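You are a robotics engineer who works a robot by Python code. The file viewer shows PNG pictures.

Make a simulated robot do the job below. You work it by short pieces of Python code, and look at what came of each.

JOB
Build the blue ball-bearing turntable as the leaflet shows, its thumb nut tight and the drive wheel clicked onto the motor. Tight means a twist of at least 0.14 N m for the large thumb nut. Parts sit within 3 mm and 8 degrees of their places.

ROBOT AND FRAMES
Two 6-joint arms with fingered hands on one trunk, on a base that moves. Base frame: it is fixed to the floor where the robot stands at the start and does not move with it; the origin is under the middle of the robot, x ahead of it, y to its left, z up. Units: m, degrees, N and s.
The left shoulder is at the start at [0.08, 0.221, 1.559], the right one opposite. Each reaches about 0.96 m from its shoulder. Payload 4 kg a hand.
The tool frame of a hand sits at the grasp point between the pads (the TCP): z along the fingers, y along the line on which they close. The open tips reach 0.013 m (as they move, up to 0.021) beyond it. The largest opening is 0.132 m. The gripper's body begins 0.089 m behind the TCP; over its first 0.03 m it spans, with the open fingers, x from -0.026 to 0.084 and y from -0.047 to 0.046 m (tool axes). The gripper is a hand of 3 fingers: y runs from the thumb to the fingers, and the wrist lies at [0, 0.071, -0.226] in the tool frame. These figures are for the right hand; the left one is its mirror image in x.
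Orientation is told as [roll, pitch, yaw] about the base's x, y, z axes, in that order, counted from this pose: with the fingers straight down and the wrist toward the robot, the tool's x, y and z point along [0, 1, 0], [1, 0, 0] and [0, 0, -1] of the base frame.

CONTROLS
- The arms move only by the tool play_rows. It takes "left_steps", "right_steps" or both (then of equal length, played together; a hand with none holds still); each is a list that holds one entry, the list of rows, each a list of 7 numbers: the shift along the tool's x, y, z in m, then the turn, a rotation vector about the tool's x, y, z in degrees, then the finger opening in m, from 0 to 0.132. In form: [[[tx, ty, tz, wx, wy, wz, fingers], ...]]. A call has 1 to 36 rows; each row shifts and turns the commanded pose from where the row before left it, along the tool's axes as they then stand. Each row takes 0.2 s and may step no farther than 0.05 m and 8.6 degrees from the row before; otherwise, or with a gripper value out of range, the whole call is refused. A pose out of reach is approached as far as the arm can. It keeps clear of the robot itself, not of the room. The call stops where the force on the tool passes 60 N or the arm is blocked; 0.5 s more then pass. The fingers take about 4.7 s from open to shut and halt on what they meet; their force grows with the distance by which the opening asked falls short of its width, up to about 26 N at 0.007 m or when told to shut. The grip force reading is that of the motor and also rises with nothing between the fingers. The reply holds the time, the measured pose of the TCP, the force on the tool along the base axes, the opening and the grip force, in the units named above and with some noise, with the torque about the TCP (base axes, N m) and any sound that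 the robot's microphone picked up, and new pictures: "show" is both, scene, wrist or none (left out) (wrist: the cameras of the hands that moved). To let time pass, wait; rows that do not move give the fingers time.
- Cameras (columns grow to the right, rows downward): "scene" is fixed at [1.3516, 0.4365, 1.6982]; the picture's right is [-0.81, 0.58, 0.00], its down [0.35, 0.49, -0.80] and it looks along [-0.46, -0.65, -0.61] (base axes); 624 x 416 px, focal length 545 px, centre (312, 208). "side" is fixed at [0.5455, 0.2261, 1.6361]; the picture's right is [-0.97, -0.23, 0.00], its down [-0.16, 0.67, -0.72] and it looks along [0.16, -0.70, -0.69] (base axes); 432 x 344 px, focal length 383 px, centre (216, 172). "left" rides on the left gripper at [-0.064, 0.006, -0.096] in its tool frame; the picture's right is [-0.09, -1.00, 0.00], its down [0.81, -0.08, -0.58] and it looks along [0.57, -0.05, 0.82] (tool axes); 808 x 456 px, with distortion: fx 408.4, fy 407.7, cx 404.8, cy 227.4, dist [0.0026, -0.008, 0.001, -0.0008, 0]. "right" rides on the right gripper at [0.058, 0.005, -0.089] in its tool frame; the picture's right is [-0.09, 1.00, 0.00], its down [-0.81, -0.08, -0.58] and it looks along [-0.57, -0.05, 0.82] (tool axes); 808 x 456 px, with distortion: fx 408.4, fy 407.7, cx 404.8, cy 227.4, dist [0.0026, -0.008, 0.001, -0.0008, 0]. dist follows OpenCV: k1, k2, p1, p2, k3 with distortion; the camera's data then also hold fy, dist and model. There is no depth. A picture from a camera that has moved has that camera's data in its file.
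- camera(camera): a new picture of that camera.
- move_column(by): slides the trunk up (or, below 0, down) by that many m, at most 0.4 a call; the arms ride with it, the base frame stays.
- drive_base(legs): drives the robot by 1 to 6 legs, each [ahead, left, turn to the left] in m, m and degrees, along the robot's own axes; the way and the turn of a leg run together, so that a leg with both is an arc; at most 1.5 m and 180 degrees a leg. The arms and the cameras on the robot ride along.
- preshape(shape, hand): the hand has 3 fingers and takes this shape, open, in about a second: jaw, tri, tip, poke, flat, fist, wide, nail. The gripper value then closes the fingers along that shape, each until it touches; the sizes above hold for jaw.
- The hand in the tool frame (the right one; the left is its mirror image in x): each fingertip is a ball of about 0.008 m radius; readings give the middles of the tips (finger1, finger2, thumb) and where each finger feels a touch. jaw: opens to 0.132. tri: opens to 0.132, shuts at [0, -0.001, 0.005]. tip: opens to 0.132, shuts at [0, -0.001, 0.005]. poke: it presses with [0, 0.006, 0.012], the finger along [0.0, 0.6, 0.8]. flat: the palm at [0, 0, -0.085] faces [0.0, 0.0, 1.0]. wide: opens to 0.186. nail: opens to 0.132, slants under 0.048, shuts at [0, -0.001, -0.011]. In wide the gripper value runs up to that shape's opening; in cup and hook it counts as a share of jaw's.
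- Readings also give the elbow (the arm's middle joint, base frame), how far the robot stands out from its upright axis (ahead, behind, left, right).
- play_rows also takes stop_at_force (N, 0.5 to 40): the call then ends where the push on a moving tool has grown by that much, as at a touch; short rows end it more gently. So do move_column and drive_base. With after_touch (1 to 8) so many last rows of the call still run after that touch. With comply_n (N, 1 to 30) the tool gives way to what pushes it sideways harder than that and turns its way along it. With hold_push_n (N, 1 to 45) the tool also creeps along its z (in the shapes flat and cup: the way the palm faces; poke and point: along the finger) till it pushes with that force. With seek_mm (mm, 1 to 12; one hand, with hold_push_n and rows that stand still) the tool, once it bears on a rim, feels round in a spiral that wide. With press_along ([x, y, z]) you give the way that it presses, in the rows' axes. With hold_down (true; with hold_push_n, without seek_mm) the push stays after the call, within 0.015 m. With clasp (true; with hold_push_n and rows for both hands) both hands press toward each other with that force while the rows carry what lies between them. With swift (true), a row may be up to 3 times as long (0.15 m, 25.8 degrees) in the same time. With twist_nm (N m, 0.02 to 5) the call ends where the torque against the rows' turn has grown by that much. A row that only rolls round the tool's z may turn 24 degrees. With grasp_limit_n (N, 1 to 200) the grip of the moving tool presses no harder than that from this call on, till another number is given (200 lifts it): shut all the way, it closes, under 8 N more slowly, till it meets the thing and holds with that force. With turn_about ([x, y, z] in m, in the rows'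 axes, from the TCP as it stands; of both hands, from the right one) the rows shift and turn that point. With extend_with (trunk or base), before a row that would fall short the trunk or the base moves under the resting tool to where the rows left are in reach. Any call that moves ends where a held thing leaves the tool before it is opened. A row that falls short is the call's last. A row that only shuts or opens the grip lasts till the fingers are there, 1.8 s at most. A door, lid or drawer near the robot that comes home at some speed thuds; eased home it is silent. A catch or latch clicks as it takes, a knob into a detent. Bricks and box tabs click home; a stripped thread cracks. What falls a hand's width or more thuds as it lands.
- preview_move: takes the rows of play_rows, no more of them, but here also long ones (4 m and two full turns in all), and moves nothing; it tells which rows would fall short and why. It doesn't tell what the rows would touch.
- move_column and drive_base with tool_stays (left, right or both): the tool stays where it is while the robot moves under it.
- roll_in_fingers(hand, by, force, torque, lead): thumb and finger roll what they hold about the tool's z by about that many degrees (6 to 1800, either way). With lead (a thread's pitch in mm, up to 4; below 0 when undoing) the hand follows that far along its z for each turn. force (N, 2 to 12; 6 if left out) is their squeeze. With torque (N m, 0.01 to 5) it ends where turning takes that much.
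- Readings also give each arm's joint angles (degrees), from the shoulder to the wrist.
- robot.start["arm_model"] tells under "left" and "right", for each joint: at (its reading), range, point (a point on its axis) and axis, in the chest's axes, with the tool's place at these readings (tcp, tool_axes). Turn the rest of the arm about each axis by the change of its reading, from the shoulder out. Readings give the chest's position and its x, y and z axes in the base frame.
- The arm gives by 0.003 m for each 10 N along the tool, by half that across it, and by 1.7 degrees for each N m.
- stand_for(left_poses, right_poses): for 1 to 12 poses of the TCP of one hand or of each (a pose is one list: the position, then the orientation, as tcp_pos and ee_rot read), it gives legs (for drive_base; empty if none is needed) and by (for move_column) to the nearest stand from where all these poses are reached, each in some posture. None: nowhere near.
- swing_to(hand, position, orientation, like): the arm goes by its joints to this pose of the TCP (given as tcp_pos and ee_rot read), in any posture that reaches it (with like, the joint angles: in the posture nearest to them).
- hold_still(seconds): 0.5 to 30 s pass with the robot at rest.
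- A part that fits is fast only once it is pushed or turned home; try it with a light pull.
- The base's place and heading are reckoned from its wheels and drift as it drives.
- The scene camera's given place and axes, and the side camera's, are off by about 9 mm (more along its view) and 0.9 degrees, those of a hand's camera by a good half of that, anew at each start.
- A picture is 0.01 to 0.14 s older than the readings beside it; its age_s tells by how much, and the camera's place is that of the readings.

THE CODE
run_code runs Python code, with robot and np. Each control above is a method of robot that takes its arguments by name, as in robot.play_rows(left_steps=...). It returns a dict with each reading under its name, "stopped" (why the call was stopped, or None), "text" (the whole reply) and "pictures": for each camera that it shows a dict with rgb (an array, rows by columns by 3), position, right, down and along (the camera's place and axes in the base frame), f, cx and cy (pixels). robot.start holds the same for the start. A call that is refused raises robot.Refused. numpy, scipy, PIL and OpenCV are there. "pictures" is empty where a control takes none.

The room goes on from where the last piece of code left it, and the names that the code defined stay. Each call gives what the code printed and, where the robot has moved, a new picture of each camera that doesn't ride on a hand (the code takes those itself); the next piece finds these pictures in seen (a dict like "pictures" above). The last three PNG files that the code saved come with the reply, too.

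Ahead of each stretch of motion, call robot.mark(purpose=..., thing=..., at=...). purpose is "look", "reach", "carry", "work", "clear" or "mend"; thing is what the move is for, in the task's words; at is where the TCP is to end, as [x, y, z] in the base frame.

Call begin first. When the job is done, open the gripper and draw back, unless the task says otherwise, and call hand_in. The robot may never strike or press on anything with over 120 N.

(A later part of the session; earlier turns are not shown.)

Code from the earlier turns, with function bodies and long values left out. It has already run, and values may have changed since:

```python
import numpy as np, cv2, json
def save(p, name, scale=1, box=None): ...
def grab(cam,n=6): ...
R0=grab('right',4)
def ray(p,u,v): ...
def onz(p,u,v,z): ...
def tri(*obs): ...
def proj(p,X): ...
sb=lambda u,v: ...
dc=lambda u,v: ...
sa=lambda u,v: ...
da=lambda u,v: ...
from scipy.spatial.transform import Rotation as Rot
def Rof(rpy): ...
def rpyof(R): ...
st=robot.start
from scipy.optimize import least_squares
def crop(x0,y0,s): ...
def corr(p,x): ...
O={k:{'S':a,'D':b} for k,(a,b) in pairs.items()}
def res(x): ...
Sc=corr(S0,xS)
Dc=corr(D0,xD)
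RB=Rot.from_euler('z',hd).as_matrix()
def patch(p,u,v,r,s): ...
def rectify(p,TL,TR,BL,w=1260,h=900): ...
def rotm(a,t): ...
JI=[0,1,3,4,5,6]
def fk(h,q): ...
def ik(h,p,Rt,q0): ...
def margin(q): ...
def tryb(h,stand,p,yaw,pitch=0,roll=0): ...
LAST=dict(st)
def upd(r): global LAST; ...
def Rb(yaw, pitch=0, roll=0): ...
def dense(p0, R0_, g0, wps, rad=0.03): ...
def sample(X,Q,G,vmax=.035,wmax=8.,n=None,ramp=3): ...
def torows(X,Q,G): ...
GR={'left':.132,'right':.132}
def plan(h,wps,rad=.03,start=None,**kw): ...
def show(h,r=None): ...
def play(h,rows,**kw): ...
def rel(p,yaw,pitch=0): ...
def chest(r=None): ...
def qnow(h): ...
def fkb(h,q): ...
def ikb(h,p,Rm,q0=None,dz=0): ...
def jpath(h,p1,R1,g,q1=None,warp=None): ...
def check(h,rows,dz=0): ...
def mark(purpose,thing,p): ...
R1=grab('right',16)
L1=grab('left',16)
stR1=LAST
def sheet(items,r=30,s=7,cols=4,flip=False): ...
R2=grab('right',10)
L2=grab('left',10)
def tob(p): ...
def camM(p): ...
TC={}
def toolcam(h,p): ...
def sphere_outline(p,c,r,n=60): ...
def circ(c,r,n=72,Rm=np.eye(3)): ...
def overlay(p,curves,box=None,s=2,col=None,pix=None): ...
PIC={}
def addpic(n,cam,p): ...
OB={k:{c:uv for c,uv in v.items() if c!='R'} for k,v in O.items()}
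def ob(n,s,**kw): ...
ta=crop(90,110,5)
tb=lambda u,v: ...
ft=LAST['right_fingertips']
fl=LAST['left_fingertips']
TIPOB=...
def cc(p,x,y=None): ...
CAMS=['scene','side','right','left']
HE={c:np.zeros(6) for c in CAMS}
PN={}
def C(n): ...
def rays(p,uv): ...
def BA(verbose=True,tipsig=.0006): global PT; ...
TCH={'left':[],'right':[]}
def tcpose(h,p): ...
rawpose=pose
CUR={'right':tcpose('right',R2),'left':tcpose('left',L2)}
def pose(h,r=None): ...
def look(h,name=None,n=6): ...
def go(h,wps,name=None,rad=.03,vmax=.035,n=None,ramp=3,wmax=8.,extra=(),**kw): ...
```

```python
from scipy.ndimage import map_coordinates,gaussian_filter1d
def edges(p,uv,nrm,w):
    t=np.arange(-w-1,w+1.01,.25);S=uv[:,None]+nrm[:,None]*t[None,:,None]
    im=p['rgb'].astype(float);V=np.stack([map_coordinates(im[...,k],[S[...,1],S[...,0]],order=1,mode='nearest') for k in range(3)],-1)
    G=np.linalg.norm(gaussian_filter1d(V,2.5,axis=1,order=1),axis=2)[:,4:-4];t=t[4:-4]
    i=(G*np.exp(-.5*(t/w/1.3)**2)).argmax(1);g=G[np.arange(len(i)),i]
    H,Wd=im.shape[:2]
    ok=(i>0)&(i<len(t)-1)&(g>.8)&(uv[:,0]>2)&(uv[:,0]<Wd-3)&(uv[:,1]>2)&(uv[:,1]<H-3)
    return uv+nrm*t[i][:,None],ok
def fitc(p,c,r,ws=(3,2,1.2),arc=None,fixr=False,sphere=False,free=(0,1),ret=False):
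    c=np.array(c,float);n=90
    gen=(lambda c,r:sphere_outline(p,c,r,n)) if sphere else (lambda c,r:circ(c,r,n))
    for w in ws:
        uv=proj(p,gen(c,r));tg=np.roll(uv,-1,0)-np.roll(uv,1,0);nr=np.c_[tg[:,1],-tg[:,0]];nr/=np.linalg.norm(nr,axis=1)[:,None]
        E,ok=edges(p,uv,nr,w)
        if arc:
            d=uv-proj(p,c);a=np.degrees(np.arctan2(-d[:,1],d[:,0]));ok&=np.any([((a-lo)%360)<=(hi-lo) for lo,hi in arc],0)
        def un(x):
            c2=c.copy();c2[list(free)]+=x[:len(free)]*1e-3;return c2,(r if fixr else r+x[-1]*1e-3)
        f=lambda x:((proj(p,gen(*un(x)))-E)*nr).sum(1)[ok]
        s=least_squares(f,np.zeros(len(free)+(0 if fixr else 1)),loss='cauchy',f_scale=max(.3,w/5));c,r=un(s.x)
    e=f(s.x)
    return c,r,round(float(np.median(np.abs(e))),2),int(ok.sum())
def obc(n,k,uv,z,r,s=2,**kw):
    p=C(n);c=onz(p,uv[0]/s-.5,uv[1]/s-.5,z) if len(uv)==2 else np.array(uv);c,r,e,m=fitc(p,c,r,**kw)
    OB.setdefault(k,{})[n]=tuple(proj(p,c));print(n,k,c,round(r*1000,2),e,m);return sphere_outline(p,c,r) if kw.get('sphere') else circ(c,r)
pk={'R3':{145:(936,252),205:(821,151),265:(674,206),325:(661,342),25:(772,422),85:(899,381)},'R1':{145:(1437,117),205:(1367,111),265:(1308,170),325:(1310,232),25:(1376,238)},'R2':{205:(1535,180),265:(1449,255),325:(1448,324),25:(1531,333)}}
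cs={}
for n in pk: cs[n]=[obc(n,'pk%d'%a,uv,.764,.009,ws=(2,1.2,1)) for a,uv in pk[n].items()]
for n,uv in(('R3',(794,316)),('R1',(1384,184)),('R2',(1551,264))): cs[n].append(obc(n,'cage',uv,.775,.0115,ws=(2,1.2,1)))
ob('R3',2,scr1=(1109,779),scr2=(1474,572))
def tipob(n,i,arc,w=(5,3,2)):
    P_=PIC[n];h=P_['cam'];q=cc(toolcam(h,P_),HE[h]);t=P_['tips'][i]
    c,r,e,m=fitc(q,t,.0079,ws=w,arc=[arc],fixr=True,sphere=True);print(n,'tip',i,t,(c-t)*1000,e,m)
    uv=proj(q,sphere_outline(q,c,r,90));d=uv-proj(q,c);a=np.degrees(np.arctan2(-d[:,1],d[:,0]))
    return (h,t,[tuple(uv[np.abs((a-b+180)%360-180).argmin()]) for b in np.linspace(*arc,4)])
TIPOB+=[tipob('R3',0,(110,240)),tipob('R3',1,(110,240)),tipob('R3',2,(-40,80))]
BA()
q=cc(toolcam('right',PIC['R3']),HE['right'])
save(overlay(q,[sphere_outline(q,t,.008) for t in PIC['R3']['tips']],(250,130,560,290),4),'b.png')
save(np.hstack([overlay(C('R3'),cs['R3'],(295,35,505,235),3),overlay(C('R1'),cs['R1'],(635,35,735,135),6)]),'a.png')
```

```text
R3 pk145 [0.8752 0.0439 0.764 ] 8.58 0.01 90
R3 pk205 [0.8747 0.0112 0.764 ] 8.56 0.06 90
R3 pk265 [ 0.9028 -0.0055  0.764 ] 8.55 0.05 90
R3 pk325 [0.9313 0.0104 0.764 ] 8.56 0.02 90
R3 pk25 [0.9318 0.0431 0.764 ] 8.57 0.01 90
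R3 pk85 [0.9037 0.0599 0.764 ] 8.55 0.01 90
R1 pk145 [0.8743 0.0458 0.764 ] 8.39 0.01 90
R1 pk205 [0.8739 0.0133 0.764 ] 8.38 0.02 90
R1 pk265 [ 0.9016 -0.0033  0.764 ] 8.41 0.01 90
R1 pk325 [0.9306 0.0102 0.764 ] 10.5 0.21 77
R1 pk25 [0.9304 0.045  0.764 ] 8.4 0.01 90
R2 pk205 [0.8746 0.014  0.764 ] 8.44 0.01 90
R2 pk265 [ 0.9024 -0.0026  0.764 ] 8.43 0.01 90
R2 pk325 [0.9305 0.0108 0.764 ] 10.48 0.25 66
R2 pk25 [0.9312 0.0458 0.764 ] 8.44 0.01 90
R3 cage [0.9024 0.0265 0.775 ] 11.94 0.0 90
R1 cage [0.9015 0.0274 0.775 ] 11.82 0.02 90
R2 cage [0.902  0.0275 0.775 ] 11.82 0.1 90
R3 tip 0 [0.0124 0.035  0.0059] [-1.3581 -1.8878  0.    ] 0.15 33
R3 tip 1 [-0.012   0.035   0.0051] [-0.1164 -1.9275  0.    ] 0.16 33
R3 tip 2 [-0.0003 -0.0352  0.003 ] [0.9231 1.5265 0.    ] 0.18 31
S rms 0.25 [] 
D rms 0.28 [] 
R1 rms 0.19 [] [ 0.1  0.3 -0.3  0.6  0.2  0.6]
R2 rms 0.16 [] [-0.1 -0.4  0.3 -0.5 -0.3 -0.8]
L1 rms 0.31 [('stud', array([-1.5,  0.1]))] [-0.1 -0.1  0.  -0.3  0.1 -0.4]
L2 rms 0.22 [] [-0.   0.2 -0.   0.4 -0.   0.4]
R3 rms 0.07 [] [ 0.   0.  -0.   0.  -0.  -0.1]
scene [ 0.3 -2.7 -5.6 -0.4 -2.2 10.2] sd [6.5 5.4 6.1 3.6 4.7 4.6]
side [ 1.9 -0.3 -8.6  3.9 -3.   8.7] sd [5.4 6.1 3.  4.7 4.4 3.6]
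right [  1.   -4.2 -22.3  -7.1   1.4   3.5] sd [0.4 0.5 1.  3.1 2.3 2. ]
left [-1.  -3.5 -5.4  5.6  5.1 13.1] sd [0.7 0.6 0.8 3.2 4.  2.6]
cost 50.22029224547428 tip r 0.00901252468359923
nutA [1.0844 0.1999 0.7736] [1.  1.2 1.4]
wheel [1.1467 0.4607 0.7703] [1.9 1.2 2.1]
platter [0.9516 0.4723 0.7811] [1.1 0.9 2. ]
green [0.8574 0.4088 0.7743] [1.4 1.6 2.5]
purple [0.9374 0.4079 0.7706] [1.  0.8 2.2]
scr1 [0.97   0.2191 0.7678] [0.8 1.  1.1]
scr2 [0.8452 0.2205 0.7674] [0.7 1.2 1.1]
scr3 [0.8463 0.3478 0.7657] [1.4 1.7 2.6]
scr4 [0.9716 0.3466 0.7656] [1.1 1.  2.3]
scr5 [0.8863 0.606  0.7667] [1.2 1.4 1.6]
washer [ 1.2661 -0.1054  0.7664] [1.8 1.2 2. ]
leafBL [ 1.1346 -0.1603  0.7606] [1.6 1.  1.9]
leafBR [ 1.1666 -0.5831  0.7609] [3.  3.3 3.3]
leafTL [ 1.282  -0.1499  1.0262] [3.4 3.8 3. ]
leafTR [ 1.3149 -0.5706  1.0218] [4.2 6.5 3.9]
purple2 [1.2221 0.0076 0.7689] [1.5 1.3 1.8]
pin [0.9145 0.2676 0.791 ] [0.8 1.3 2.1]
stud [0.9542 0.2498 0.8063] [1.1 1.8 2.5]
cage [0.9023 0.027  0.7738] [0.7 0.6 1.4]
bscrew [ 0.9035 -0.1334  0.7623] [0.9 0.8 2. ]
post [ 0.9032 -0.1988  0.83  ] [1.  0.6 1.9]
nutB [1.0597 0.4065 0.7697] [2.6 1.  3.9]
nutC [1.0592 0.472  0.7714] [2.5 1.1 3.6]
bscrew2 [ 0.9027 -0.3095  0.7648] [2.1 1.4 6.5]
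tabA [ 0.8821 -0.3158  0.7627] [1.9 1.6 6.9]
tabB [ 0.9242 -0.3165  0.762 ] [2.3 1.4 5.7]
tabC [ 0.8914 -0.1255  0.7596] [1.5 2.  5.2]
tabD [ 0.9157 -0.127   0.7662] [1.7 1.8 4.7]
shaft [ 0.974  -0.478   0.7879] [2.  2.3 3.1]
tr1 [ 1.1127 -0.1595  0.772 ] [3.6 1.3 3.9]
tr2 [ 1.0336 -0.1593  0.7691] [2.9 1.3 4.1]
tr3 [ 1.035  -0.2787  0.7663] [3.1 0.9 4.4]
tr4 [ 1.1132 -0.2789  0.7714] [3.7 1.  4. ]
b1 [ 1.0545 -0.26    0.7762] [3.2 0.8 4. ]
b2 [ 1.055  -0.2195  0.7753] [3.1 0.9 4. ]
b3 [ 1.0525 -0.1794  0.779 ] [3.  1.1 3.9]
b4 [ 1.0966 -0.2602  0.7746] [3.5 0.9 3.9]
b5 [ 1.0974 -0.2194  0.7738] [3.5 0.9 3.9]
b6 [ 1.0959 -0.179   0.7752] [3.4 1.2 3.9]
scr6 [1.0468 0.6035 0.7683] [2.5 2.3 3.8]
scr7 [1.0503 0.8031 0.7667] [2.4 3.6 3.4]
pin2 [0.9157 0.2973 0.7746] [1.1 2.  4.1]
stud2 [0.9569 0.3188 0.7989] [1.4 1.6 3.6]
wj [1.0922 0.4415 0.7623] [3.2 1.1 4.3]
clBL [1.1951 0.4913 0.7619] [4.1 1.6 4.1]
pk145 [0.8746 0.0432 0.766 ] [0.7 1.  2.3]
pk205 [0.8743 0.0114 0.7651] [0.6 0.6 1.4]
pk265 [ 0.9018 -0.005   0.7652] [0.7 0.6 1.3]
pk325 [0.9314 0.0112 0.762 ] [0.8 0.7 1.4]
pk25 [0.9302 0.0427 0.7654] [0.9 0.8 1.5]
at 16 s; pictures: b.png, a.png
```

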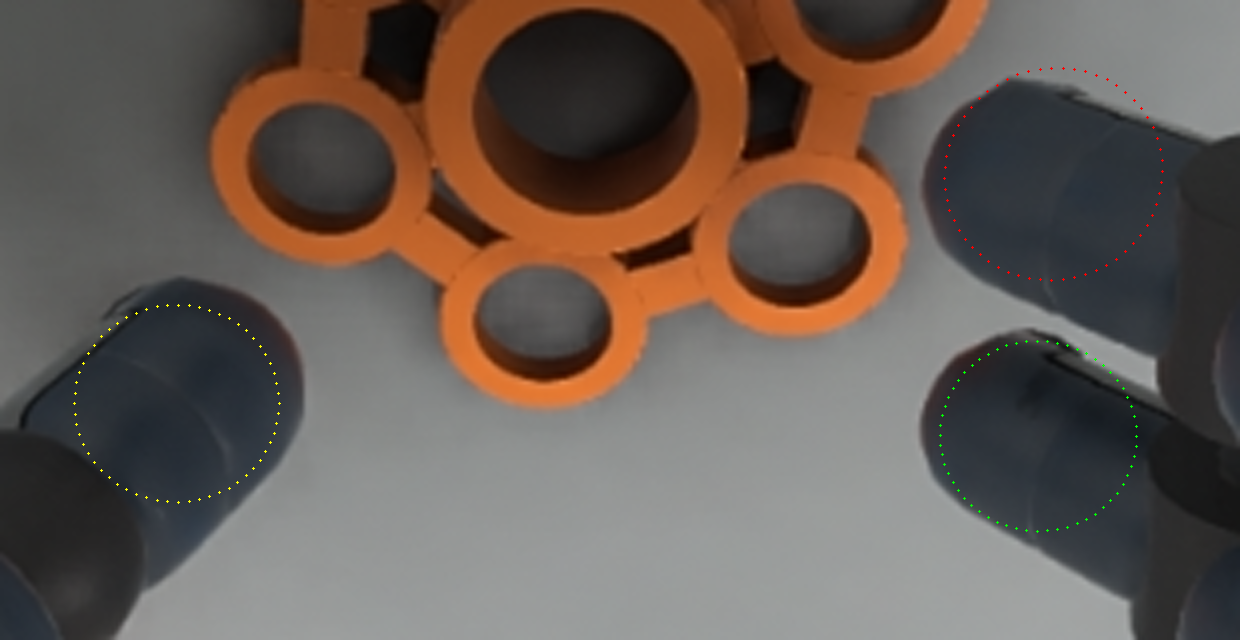

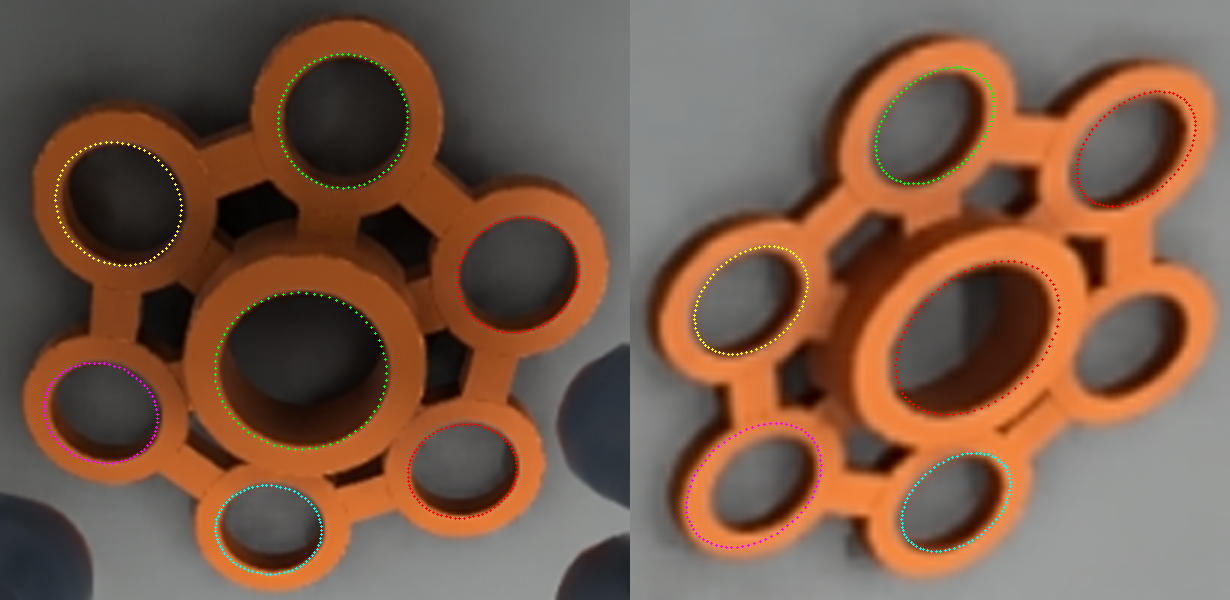

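```python
OB['pk325']={'R3':OB['pk325']['R3']};OB['cage'].pop('S',None)
cs={'R1':[],'R2':[]}
for n,uvp,uvr,uvs in(('R1',(915,180),(903,141),(724,124)),('R2',(953,286),(933,222),(700,197))):
    cs[n].append(obc(n,'post',uvp,.83,.003,ws=(1.5,1,1),arc=[(170,370)],fixr=True))
    cs[n].append(obc(n,'rim',(.9032,-.1988,.78),.78,.0485,ws=(4,2,1)))
    cs[n].append(obc(n,'seat',uvs,.772,.015,ws=(2,1.2,1),arc=[(-140,140)]))
BA(False,.0015)
for k in('cage','post','rim','seat','pk145','pk205','pk265','pk25','leafBL'):print(k,PT[k])
p=C('R3')
for z in(.764,.765,.766):
    X=np.array([onz(p,*OB['pk%d'%a]['R3'],z) for a in(25,85,145,205,265,325)]);c=X.mean(0);o,d=ray(p,*OB['cage']['R3']);t=(c-o)[:2]@d[:2]/(d[:2]@d[:2])
    print(z,c,np.linalg.norm(X-c,axis=1),o+t*d,np.degrees(np.arctan2(*(X-c)[:,1::-1].T)))
print(fitc(p,PT['cage'],.017,arc=[(180,360)]))
save(np.hstack([overlay(C('R2'),cs['R2'],(290,10,570,190),5)]),'a.png');save(np.hstack([overlay(C('R1'),cs['R1'],(310,0,540,140),5)]),'b.png')
```

```text
R1 post [ 0.9036 -0.1985  0.83  ] 3.0 0.08 50
R1 rim [ 0.9026 -0.1989  0.78  ] 49.71 0.01 90
R1 seat [ 0.9033 -0.2781  0.772 ] 14.68 0.01 70
R2 post [ 0.9036 -0.198   0.83  ] 3.0 0.09 50
R2 rim [ 0.9023 -0.1988  0.78  ] 49.34 0.01 90
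R2 seat [ 0.9034 -0.2777  0.772 ] 14.65 0.03 70
scene [-0.6 -4.2 -7.  -0.9 -1.4  9.2] sd [7.2 5.7 6.4 3.9 5.2 4.9]
side [ 1.4 -2.4 -9.6  2.6 -2.3  7.9] sd [5.8 6.3 3.3 5.  4.8 3.7]
right [  1.   -3.6 -22.8  -5.9   0.6   4.2] sd [0.6 0.7 1.7 3.5 2.8 2.4]
left [-0.8 -3.4 -6.3  5.3  5.1 12.1] sd [1.  1.  1.6 3.5 4.3 3.1]
cost 37.229822595101226 tip r 0.00863997537565855
cage [0.9024 0.0271 0.7741]
post [ 0.9032 -0.1985  0.8314]
rim [ 0.9032 -0.1985  0.7774]
seat [ 0.903  -0.278   0.7728]
pk145 [0.8747 0.0434 0.7661]
pk205 [0.8744 0.0115 0.7654]
pk265 [ 0.9019 -0.005   0.7656]
pk25 [0.9304 0.0428 0.7657]
leafBL [ 1.1345 -0.1607  0.7609]
0.764 [0.903  0.0276 0.764 ] [0.0325 0.0325 0.0324 0.0324 0.0324 0.0324] [0.903  0.0275 0.7727] [  29.1596   89.1216  149.1648 -150.8035  -90.877   -30.9093]
0.765 [0.9026 0.0273 0.765 ] [0.0323 0.0323 0.0322 0.0323 0.0322 0.0322] [0.9026 0.0273 0.7736] [  29.1596   89.1216  149.1648 -150.8035  -90.877   -30.9093]
0.766 [0.9023 0.027  0.766 ] [0.0321 0.0321 0.032  0.0321 0.032  0.032 ] [0.9023 0.027  0.7745] [  29.1596   89.1216  149.1648 -150.8035  -90.877   -30.9093]
(array([0.9024, 0.0272, 0.7741]), np.float64(0.016987719608823636), 0.15, 42)
at 16 s; pictures: a.png, b.png
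```

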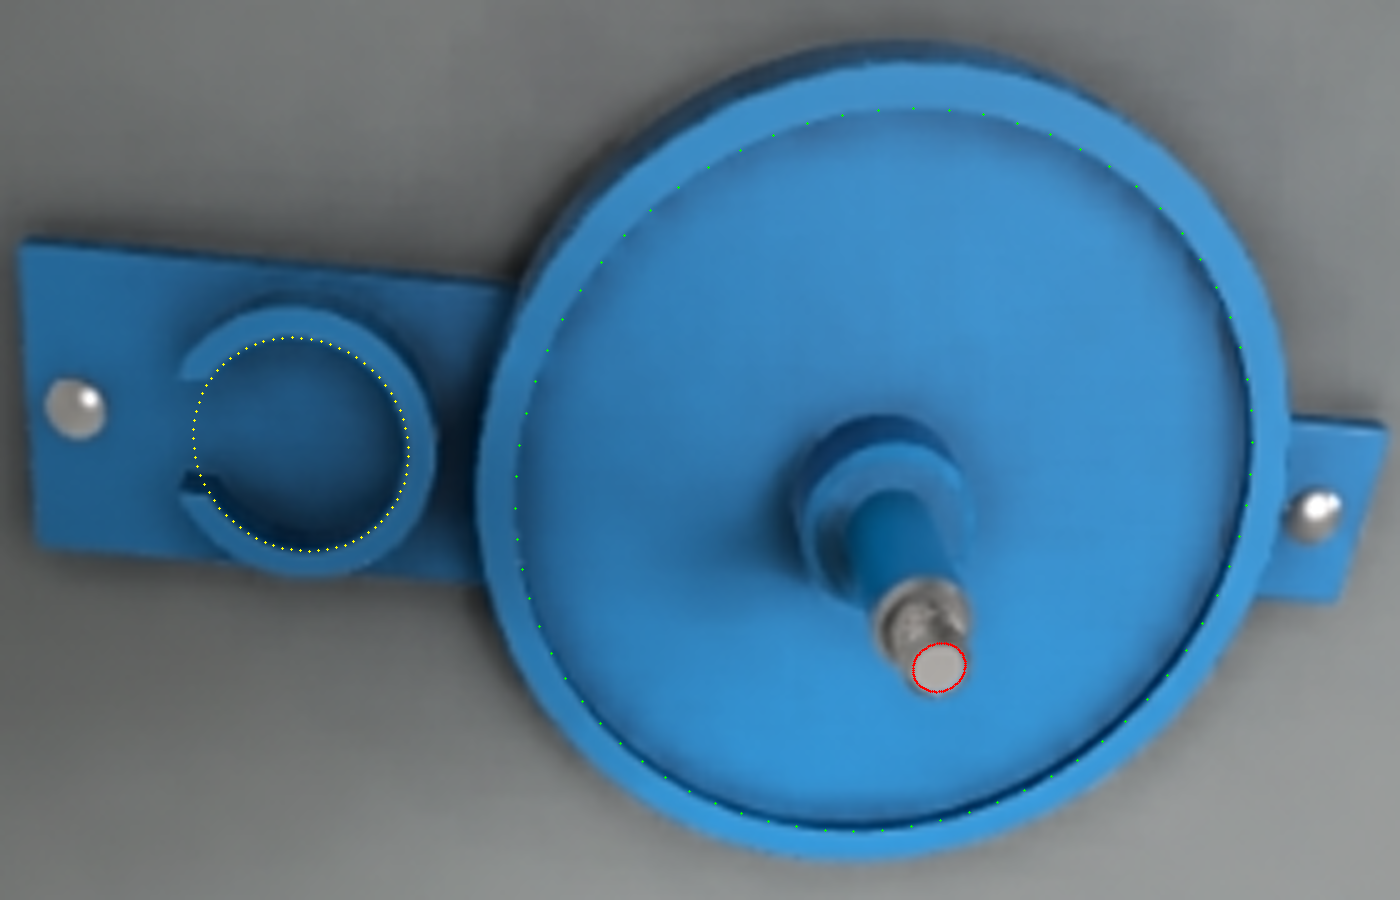

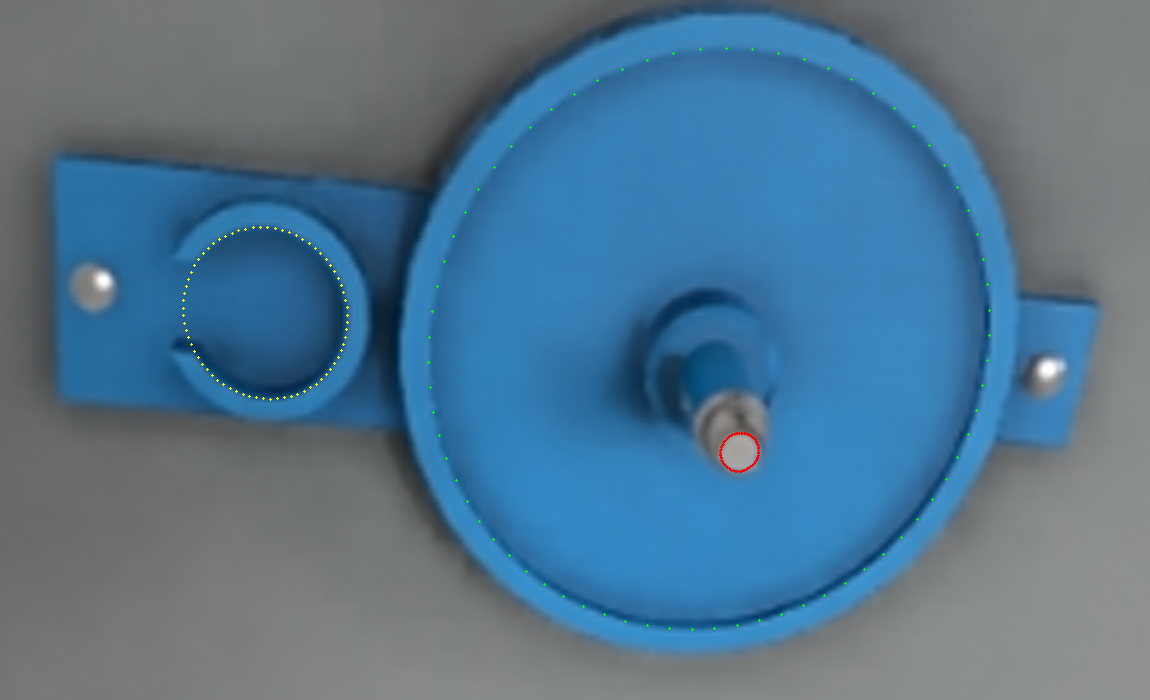

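```python
g=np.array([.9033,.0264,.7785])
mark('reach','ball cage',g)
go('right',[((g[0],g[1],.80),Rb(135),.044),((g[0],g[1],.783),None,.044)],vmax=.015,ramp=2)
r=go('right',[((g[0],g[1],.7765),Rb(135),.044)],'R4',vmax=.0015,ramp=1,stop_at_force=2.5)
print(r['text'])
save(overlay(C('R4'),[circ(PT['cage'],.017)]),'a.png')
```

```text
right t 17.9 stop: None | p [0.9043 0.0262 0.783 ] rpy [ -0.4   0.1 134.7] F [ 0.4 -0.3  0.1] T [-0.01  0.01  0.01] w 0.0448 gf 0.1 q [-55.6, -3.8, 0.0, 88.6, -39.3, -92.8, -78.0] zc 1.455
    {"right joints allow a turn about the tool's z of": [40.0, -80.0]}
  cam-tcp [0.9048 0.0268 0.7811] [ -0.3    0.01 134.96] tips [[0.0124, 0.0306, 0.0047], [-0.0118, 0.03, 0.0048], [0.0006, -0.0312, 0.0043]]
right t 19.6 stop: stopped in row 5 (right hand): the force on the tool changed by as much as was asked; the commanded pose now lies on the row's line, as far along as the tool got | p [0.9032 0.0261 0.7811] rpy [ -0.3  -0.1 135. ] F [-0.  -0.4  1.7] T [ 0.03  0.03 -0.01] w 0.0438 gf 0.0 q [-55.7, -3.8, 0.0, 88.3, -39.2, -92.7, -77.8] zc 1.455
    {'right_touch': [[0.0168, 0.0303, 0.0148], [-0.0138, 0.0299, 0.0153], None], "right joints allow a turn about the tool's z of": [40.0, -80.0], 'stopped in row 5 (right hand)': "the force on the tool changed by as much as was asked; the commanded pose now lies on the row's line, as far along as the tool got"}
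  cam-tcp [0.9044 0.0257 0.7808] [ -0.18  -0.09 134.89] tips [[0.0122, 0.0298, 0.0061], [-0.0117, 0.0304, 0.0068], [0.0006, -0.0312, 0.0043]]
time: 19.6
left_tcp_pos: [0.9994, -0.2309, 0.9476]
left_ee_rot: [0.1, 0.0, -127.7]
left_force: [-0.1, 0.8, -1.0]
left_ft_torque: [0.03, 0.0, -0.02]
left_gripper_width: 0.1319
left_grasp_force: 0.1
left_shape: jaw
left_fingertips: [[-0.0121, 0.0732, 0.0045], [0.0115, 0.0736, 0.0049], [0.0001, -0.0748, 0.0038]]
left_joint angles: [27.1, -9.1, 0.0, 121.6, -34.9, -91.4, -124.4]
left_elbow: [0.6278, -0.2236, 1.0752]
right_tcp_pos: [0.7246, -0.5399, 0.7811]
right_ee_rot: [-0.3, -0.1, 96.7]
right_force: [-0.3, -0.3, 1.7]
right_ft_torque: [0.04, 0.01, -0.01]
right_gripper_width: 0.0438
right_grasp_force: 0.0
right_shape: jaw
right_fingertips: [[0.0122, 0.0298, 0.0061], [-0.0117, 0.0304, 0.0068], [0.0006, -0.0312, 0.0043]]
right_touch: [[0.0168, 0.0303, 0.0148], [-0.0138, 0.0299, 0.0153], -]
right_joint angles: [-55.7, -3.8, 0.0, 88.3, -39.2, -92.7, -77.8]
right_elbow: [0.3929, -0.5717, 1.076]
right joints allow a turn about the tool's z of: [40.0, -80.0]
trunk travel left (down, up): [-0.706, 0.134]
robot x, y, heading: [0.4565, -0.3542, -37.8]
stands out: [0.41, 0.29, 0.519, 0.32]
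chest position: [0.4542, -0.354, 1.455]
chest axes: [[0.789, -0.6144, -0.0011], [0.6144, 0.789, -0.0006], [0.0012, -0.0002, 1.0]]
stopped in row 5 (right hand): the force on the tool changed by as much as was asked; the commanded pose now lies on the row's line, as far along as the tool got
at 20 s; pictures: scene, side, a.png
```

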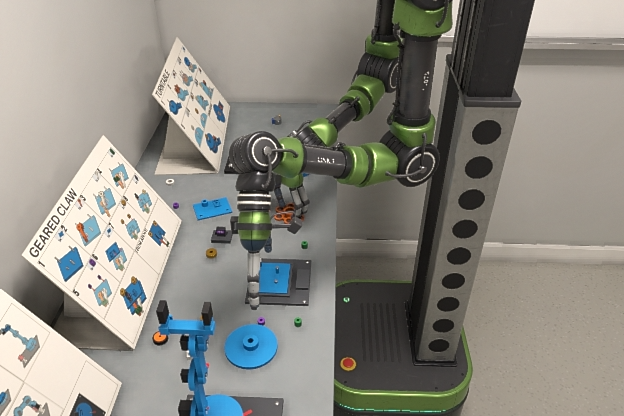

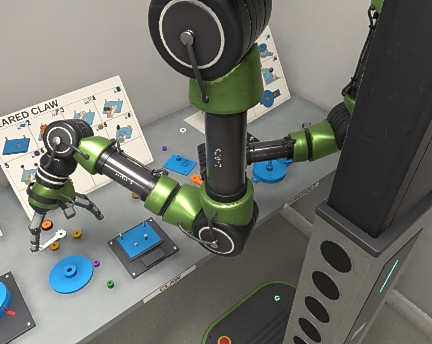

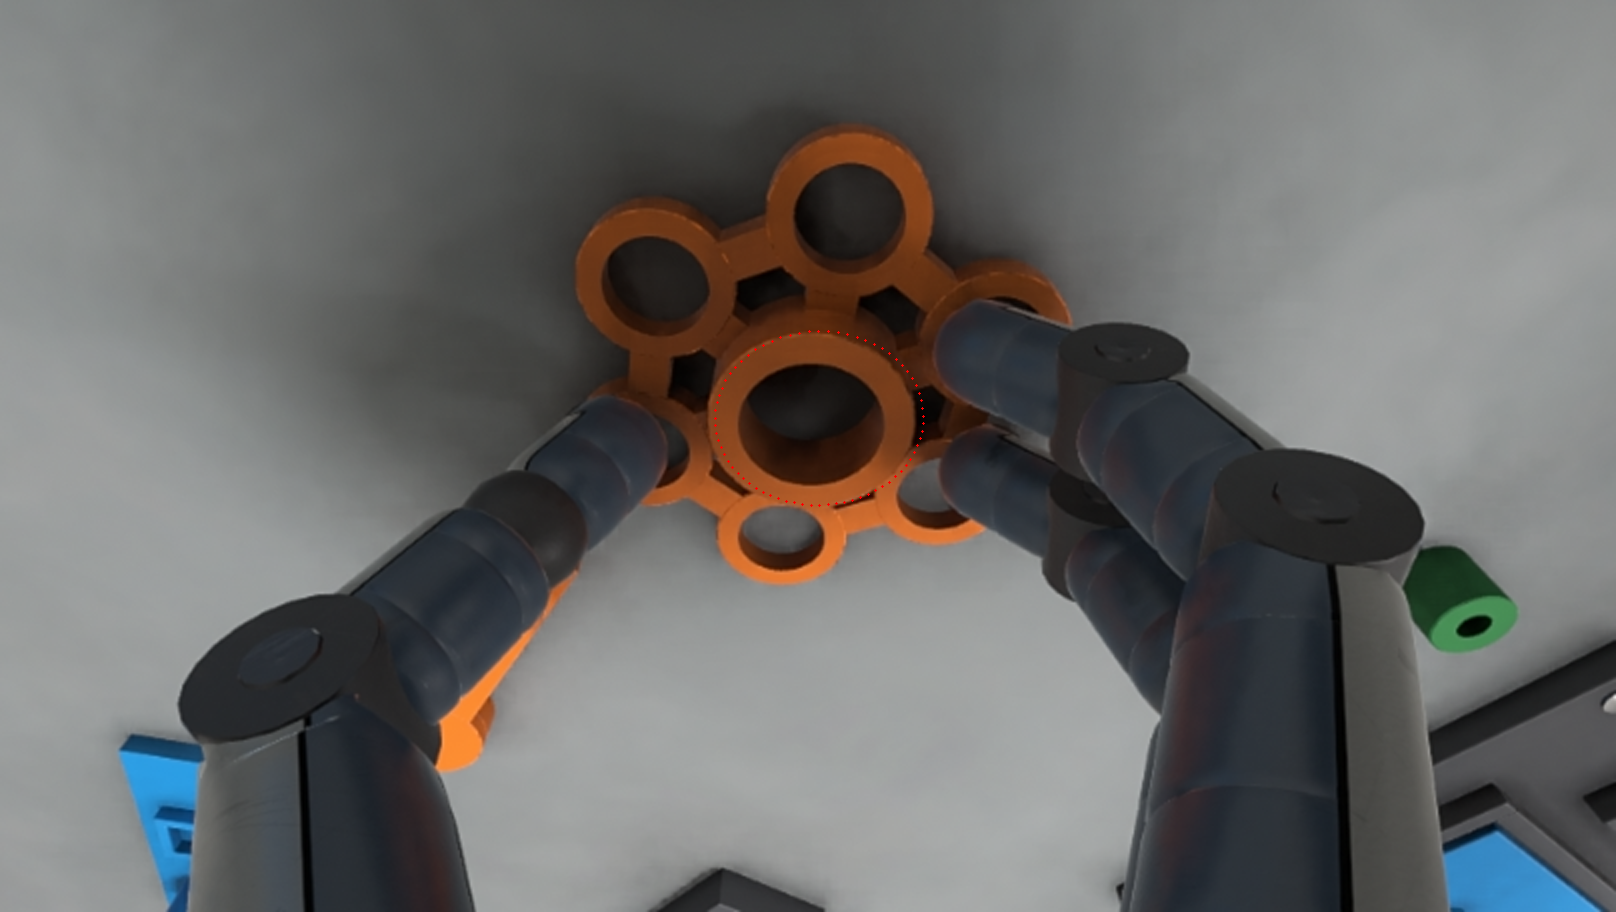

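```python
def compose(p,Rm,rows):
    for r in rows: p=p+Rm@np.array(r[:3]);Rm=Rm@Rot.from_rotvec(r[3:6],degrees=True).as_matrix()
    return p,Rm
def show(h,r=None):
    r=r or LAST;p,Rm=rawpose(h,r)
    print(h,'t',r['time'],'stop:',r['stopped'],'| p',p,'rpy',rpyof(Rm).round(1),'F',(RB.T@np.array(r[h+'_force'])).round(1),'T',(RB.T@np.array(r[h+'_ft_torque'])).round(2),'w',r[h+'_gripper_width'],'gf',r[h+'_grasp_force'],'q',np.array(r[h+'_joint angles'])[JI].round(0),'zc',r['chest position'][2])
    ex={k:v for k,v in r.items() if k not in st and not k.startswith('stopped in')}
    print('   tips',r[h+'_fingertips'],ex)
def look(h,name=None,n=6,K=(.35,.35,.35),Kr=.3):
    p=grab(h,n if name else 1);t1,R1_=tcpose(h,p);t2,R2_=rawpose(h,LAST)
    q=tob(p);TCH[h].append((R2_.T@(q['position']-t2),R2_.T@camM(q)))
    tm=(t1+t2)/2;Rm=Rot.from_matrix([R1_,R2_]).mean();t0,R0_=CUR[h];R0_=Rot.from_matrix(R0_)
    K=np.where(np.abs(tm-t0)>.002,1,K);dr=(Rm*R0_.inv()).as_rotvec()
    if np.linalg.norm(dr)>.015:Kr=1
    CUR[h]=(t0+K*(tm-t0),(Rot.from_rotvec(Kr*dr)*R0_).as_matrix())
    print('   est',CUR[h][0],rpyof(CUR[h][1]).round(2),'meas-pred mm',((tm-t0)*1000).round(1))
    if name:
        q=addpic(name,h,p);q['tcp']=CUR[h];q['tips']=np.array(LAST[h+'_fingertips']);q['meas']=(tm,Rm.as_matrix())
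        q['position']=CUR[h][0]+CUR[h][1]@TC[h][0];q['right'],q['down'],q['along']=(CUR[h][1]@TC[h][1]).T
def run(h,rows,name=None,**kw):
    r=play(h,rows,**kw);CUR[h]=compose(*CUR[h],rows)
    K=(.35,.35,.35)
    if r['stopped'] or 'hold_push_n' in kw:K=(.35,.35,1)
    if 'seek_mm' in kw or 'comply_n' in kw:K=(1,1,1)
    look(h,name,K=K);return r
def go(h,wps,name=None,rad=.03,vmax=.035,n=None,ramp=3,wmax=8.,extra=(),pre=(),**kw):
    rows=[[0,0,0,0,0,0,g] for g in pre]
    g0=GR[h]
    if pre:GR[h]=pre[-1]
    rows+=plan(h,wps,rad,vmax=vmax,n=n,ramp=ramp,wmax=wmax)+[[0,0,0,0,0,0,g] for g in extra];GR[h]=g0
    t=robot.preview_move(**{h+'_steps':[rows]})['text']
    if 'every row is in reach' not in t and 'extend_with' not in kw:
        check(h,rows);raise Exception(t)
    return run(h,rows,name,**kw)
def grip(h,g,name=None,n=2,**kw): return run(h,[[0,0,0,0,0,0,g]]*n,name,**kw)
CUR['right']=(np.array([.9040,.0260,.781]),Rb(135,0,-.25))
grip('right',0,'R5',grasp_limit_n=8)
save(overlay(C('R5'),[circ(PT['cage'],.017)]),'a.png')
```

```text
right t 21.1 stop: None | p [0.9013 0.0237 0.7804] rpy [ -0.4  -0.1 135. ] F [-0.7 -0.1  0.6] T [-0.   -0.03 -0.02] w 0.0272 gf 8.2 q [-56.  -4.  88. -39. -93. -78.] zc 1.455
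   tips [[0.0122, 0.0207, 0.0052], [-0.0131, 0.0217, 0.005], [-0.0002, -0.021, 0.0039]] {'left_mean force': [-0.18, 0.22, -0.13], 'right_mean force': [-0.07, 0.13, 1.83], 'right_touch': [[0.0098, 0.0158, 0.0061], [-0.0082, 0.0156, 0.0066], [0.0009, -0.0153, 0.0058]], "right joints allow a turn about the tool's z of": [40.0, -80.0]}
   est [0.9035 0.0253 0.7807] [  0.02   0.11 135.  ] meas-pred mm [-1.4 -1.9 -1. ]
at 21 s; pictures: scene, side, a.png
```

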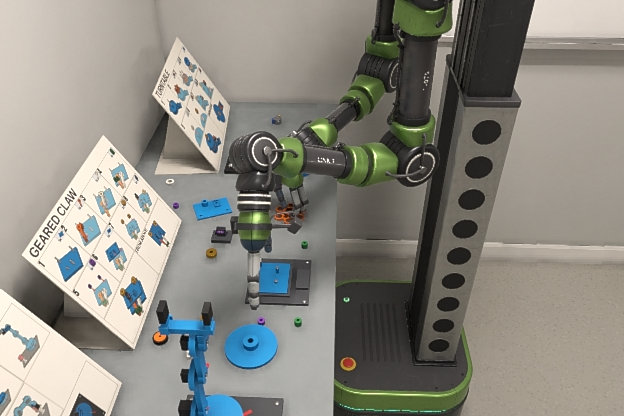

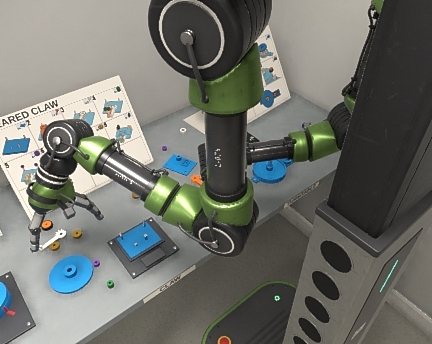

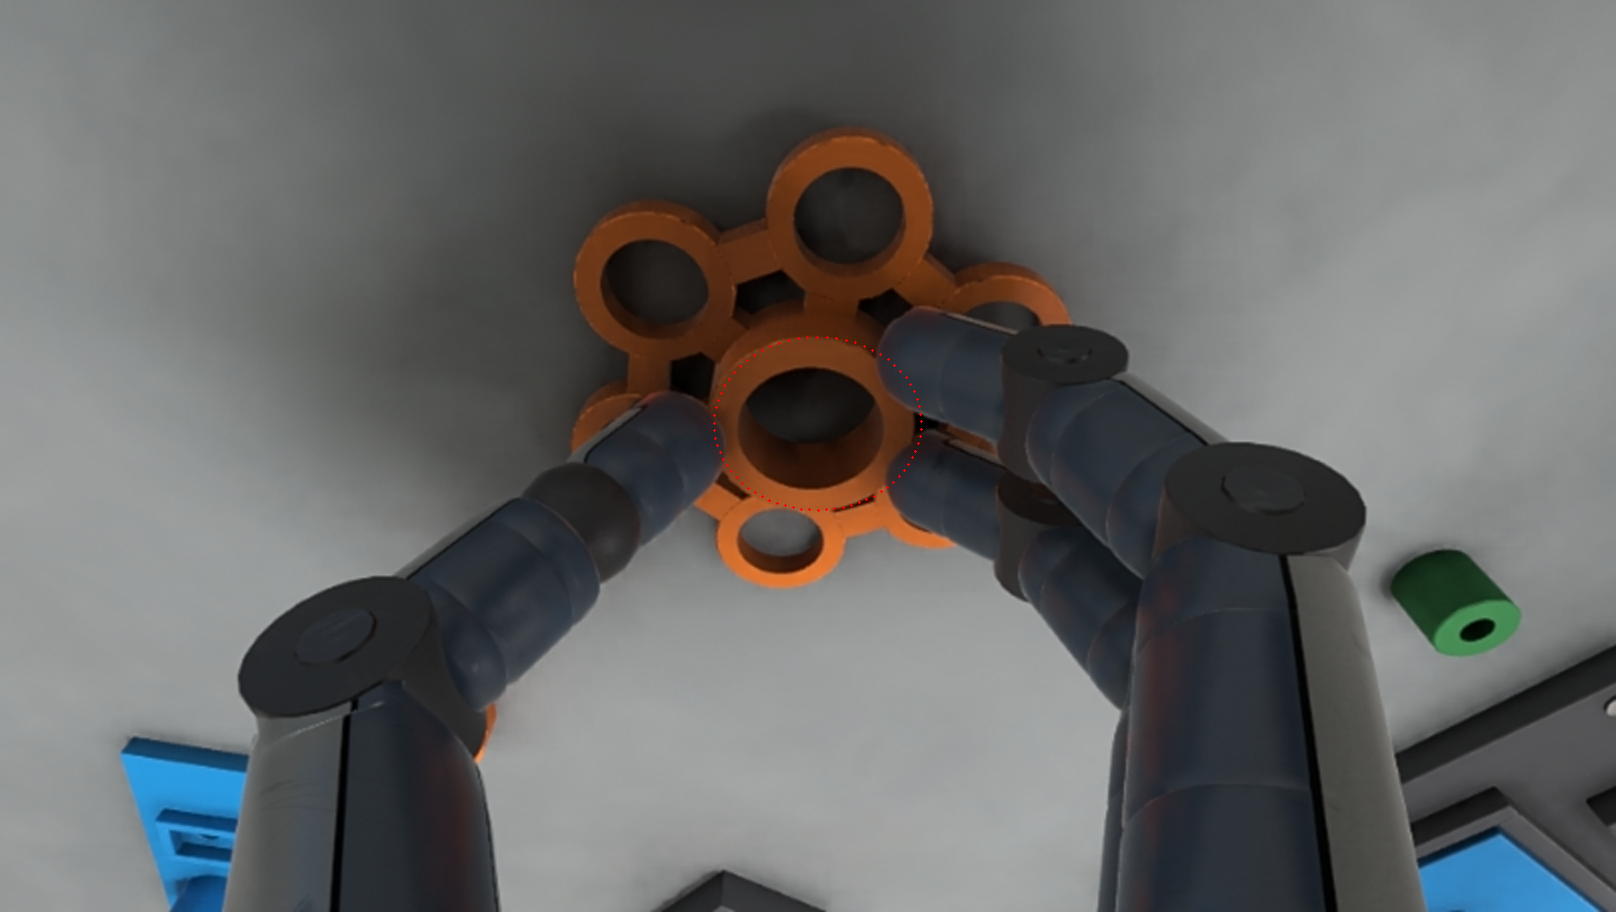

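```python
mark('carry','ball cage',(.9035,-.1985,.795))
p0=CUR['right'][0]
go('right',[((p0[0],p0[1],.868),None,0),((.9035,-.1985,.868),Rb(121),0)],'R6',rad=.06,vmax=.03,ramp=4)
save(overlay(C('R6'),[circ(PT['post'],.003),circ(PT['rim'],.05),circ(PT['seat'],.0147)]),'a.png')
```

```text
right t 24.5 stop: None | p [ 0.9008 -0.1988  0.8698] rpy [  0.2   0.2 121.1] F [-0.  -0.6 -0.4] T [-0.   -0.01 -0.02] w 0.0271 gf 7.8 q [ -20.  -25.  120.  -39.  -88. -102.] zc 1.4542
   tips [[0.0122, 0.0207, 0.0052], [-0.0131, 0.0217, 0.005], [-0.0002, -0.021, 0.0039]] {'right_touch': [[0.0091, 0.0151, 0.0056], [-0.0089, 0.0161, 0.0054], [-0.0004, -0.0146, 0.0062]], "right joints allow a turn about the tool's z of": [40.0, -50.0]}
   est [ 0.9029 -0.1986  0.8681] [  0.05   0.05 121.04] meas-pred mm [-1.8 -0.2  0.4]
at 25 s; pictures: scene, side, a.png
```

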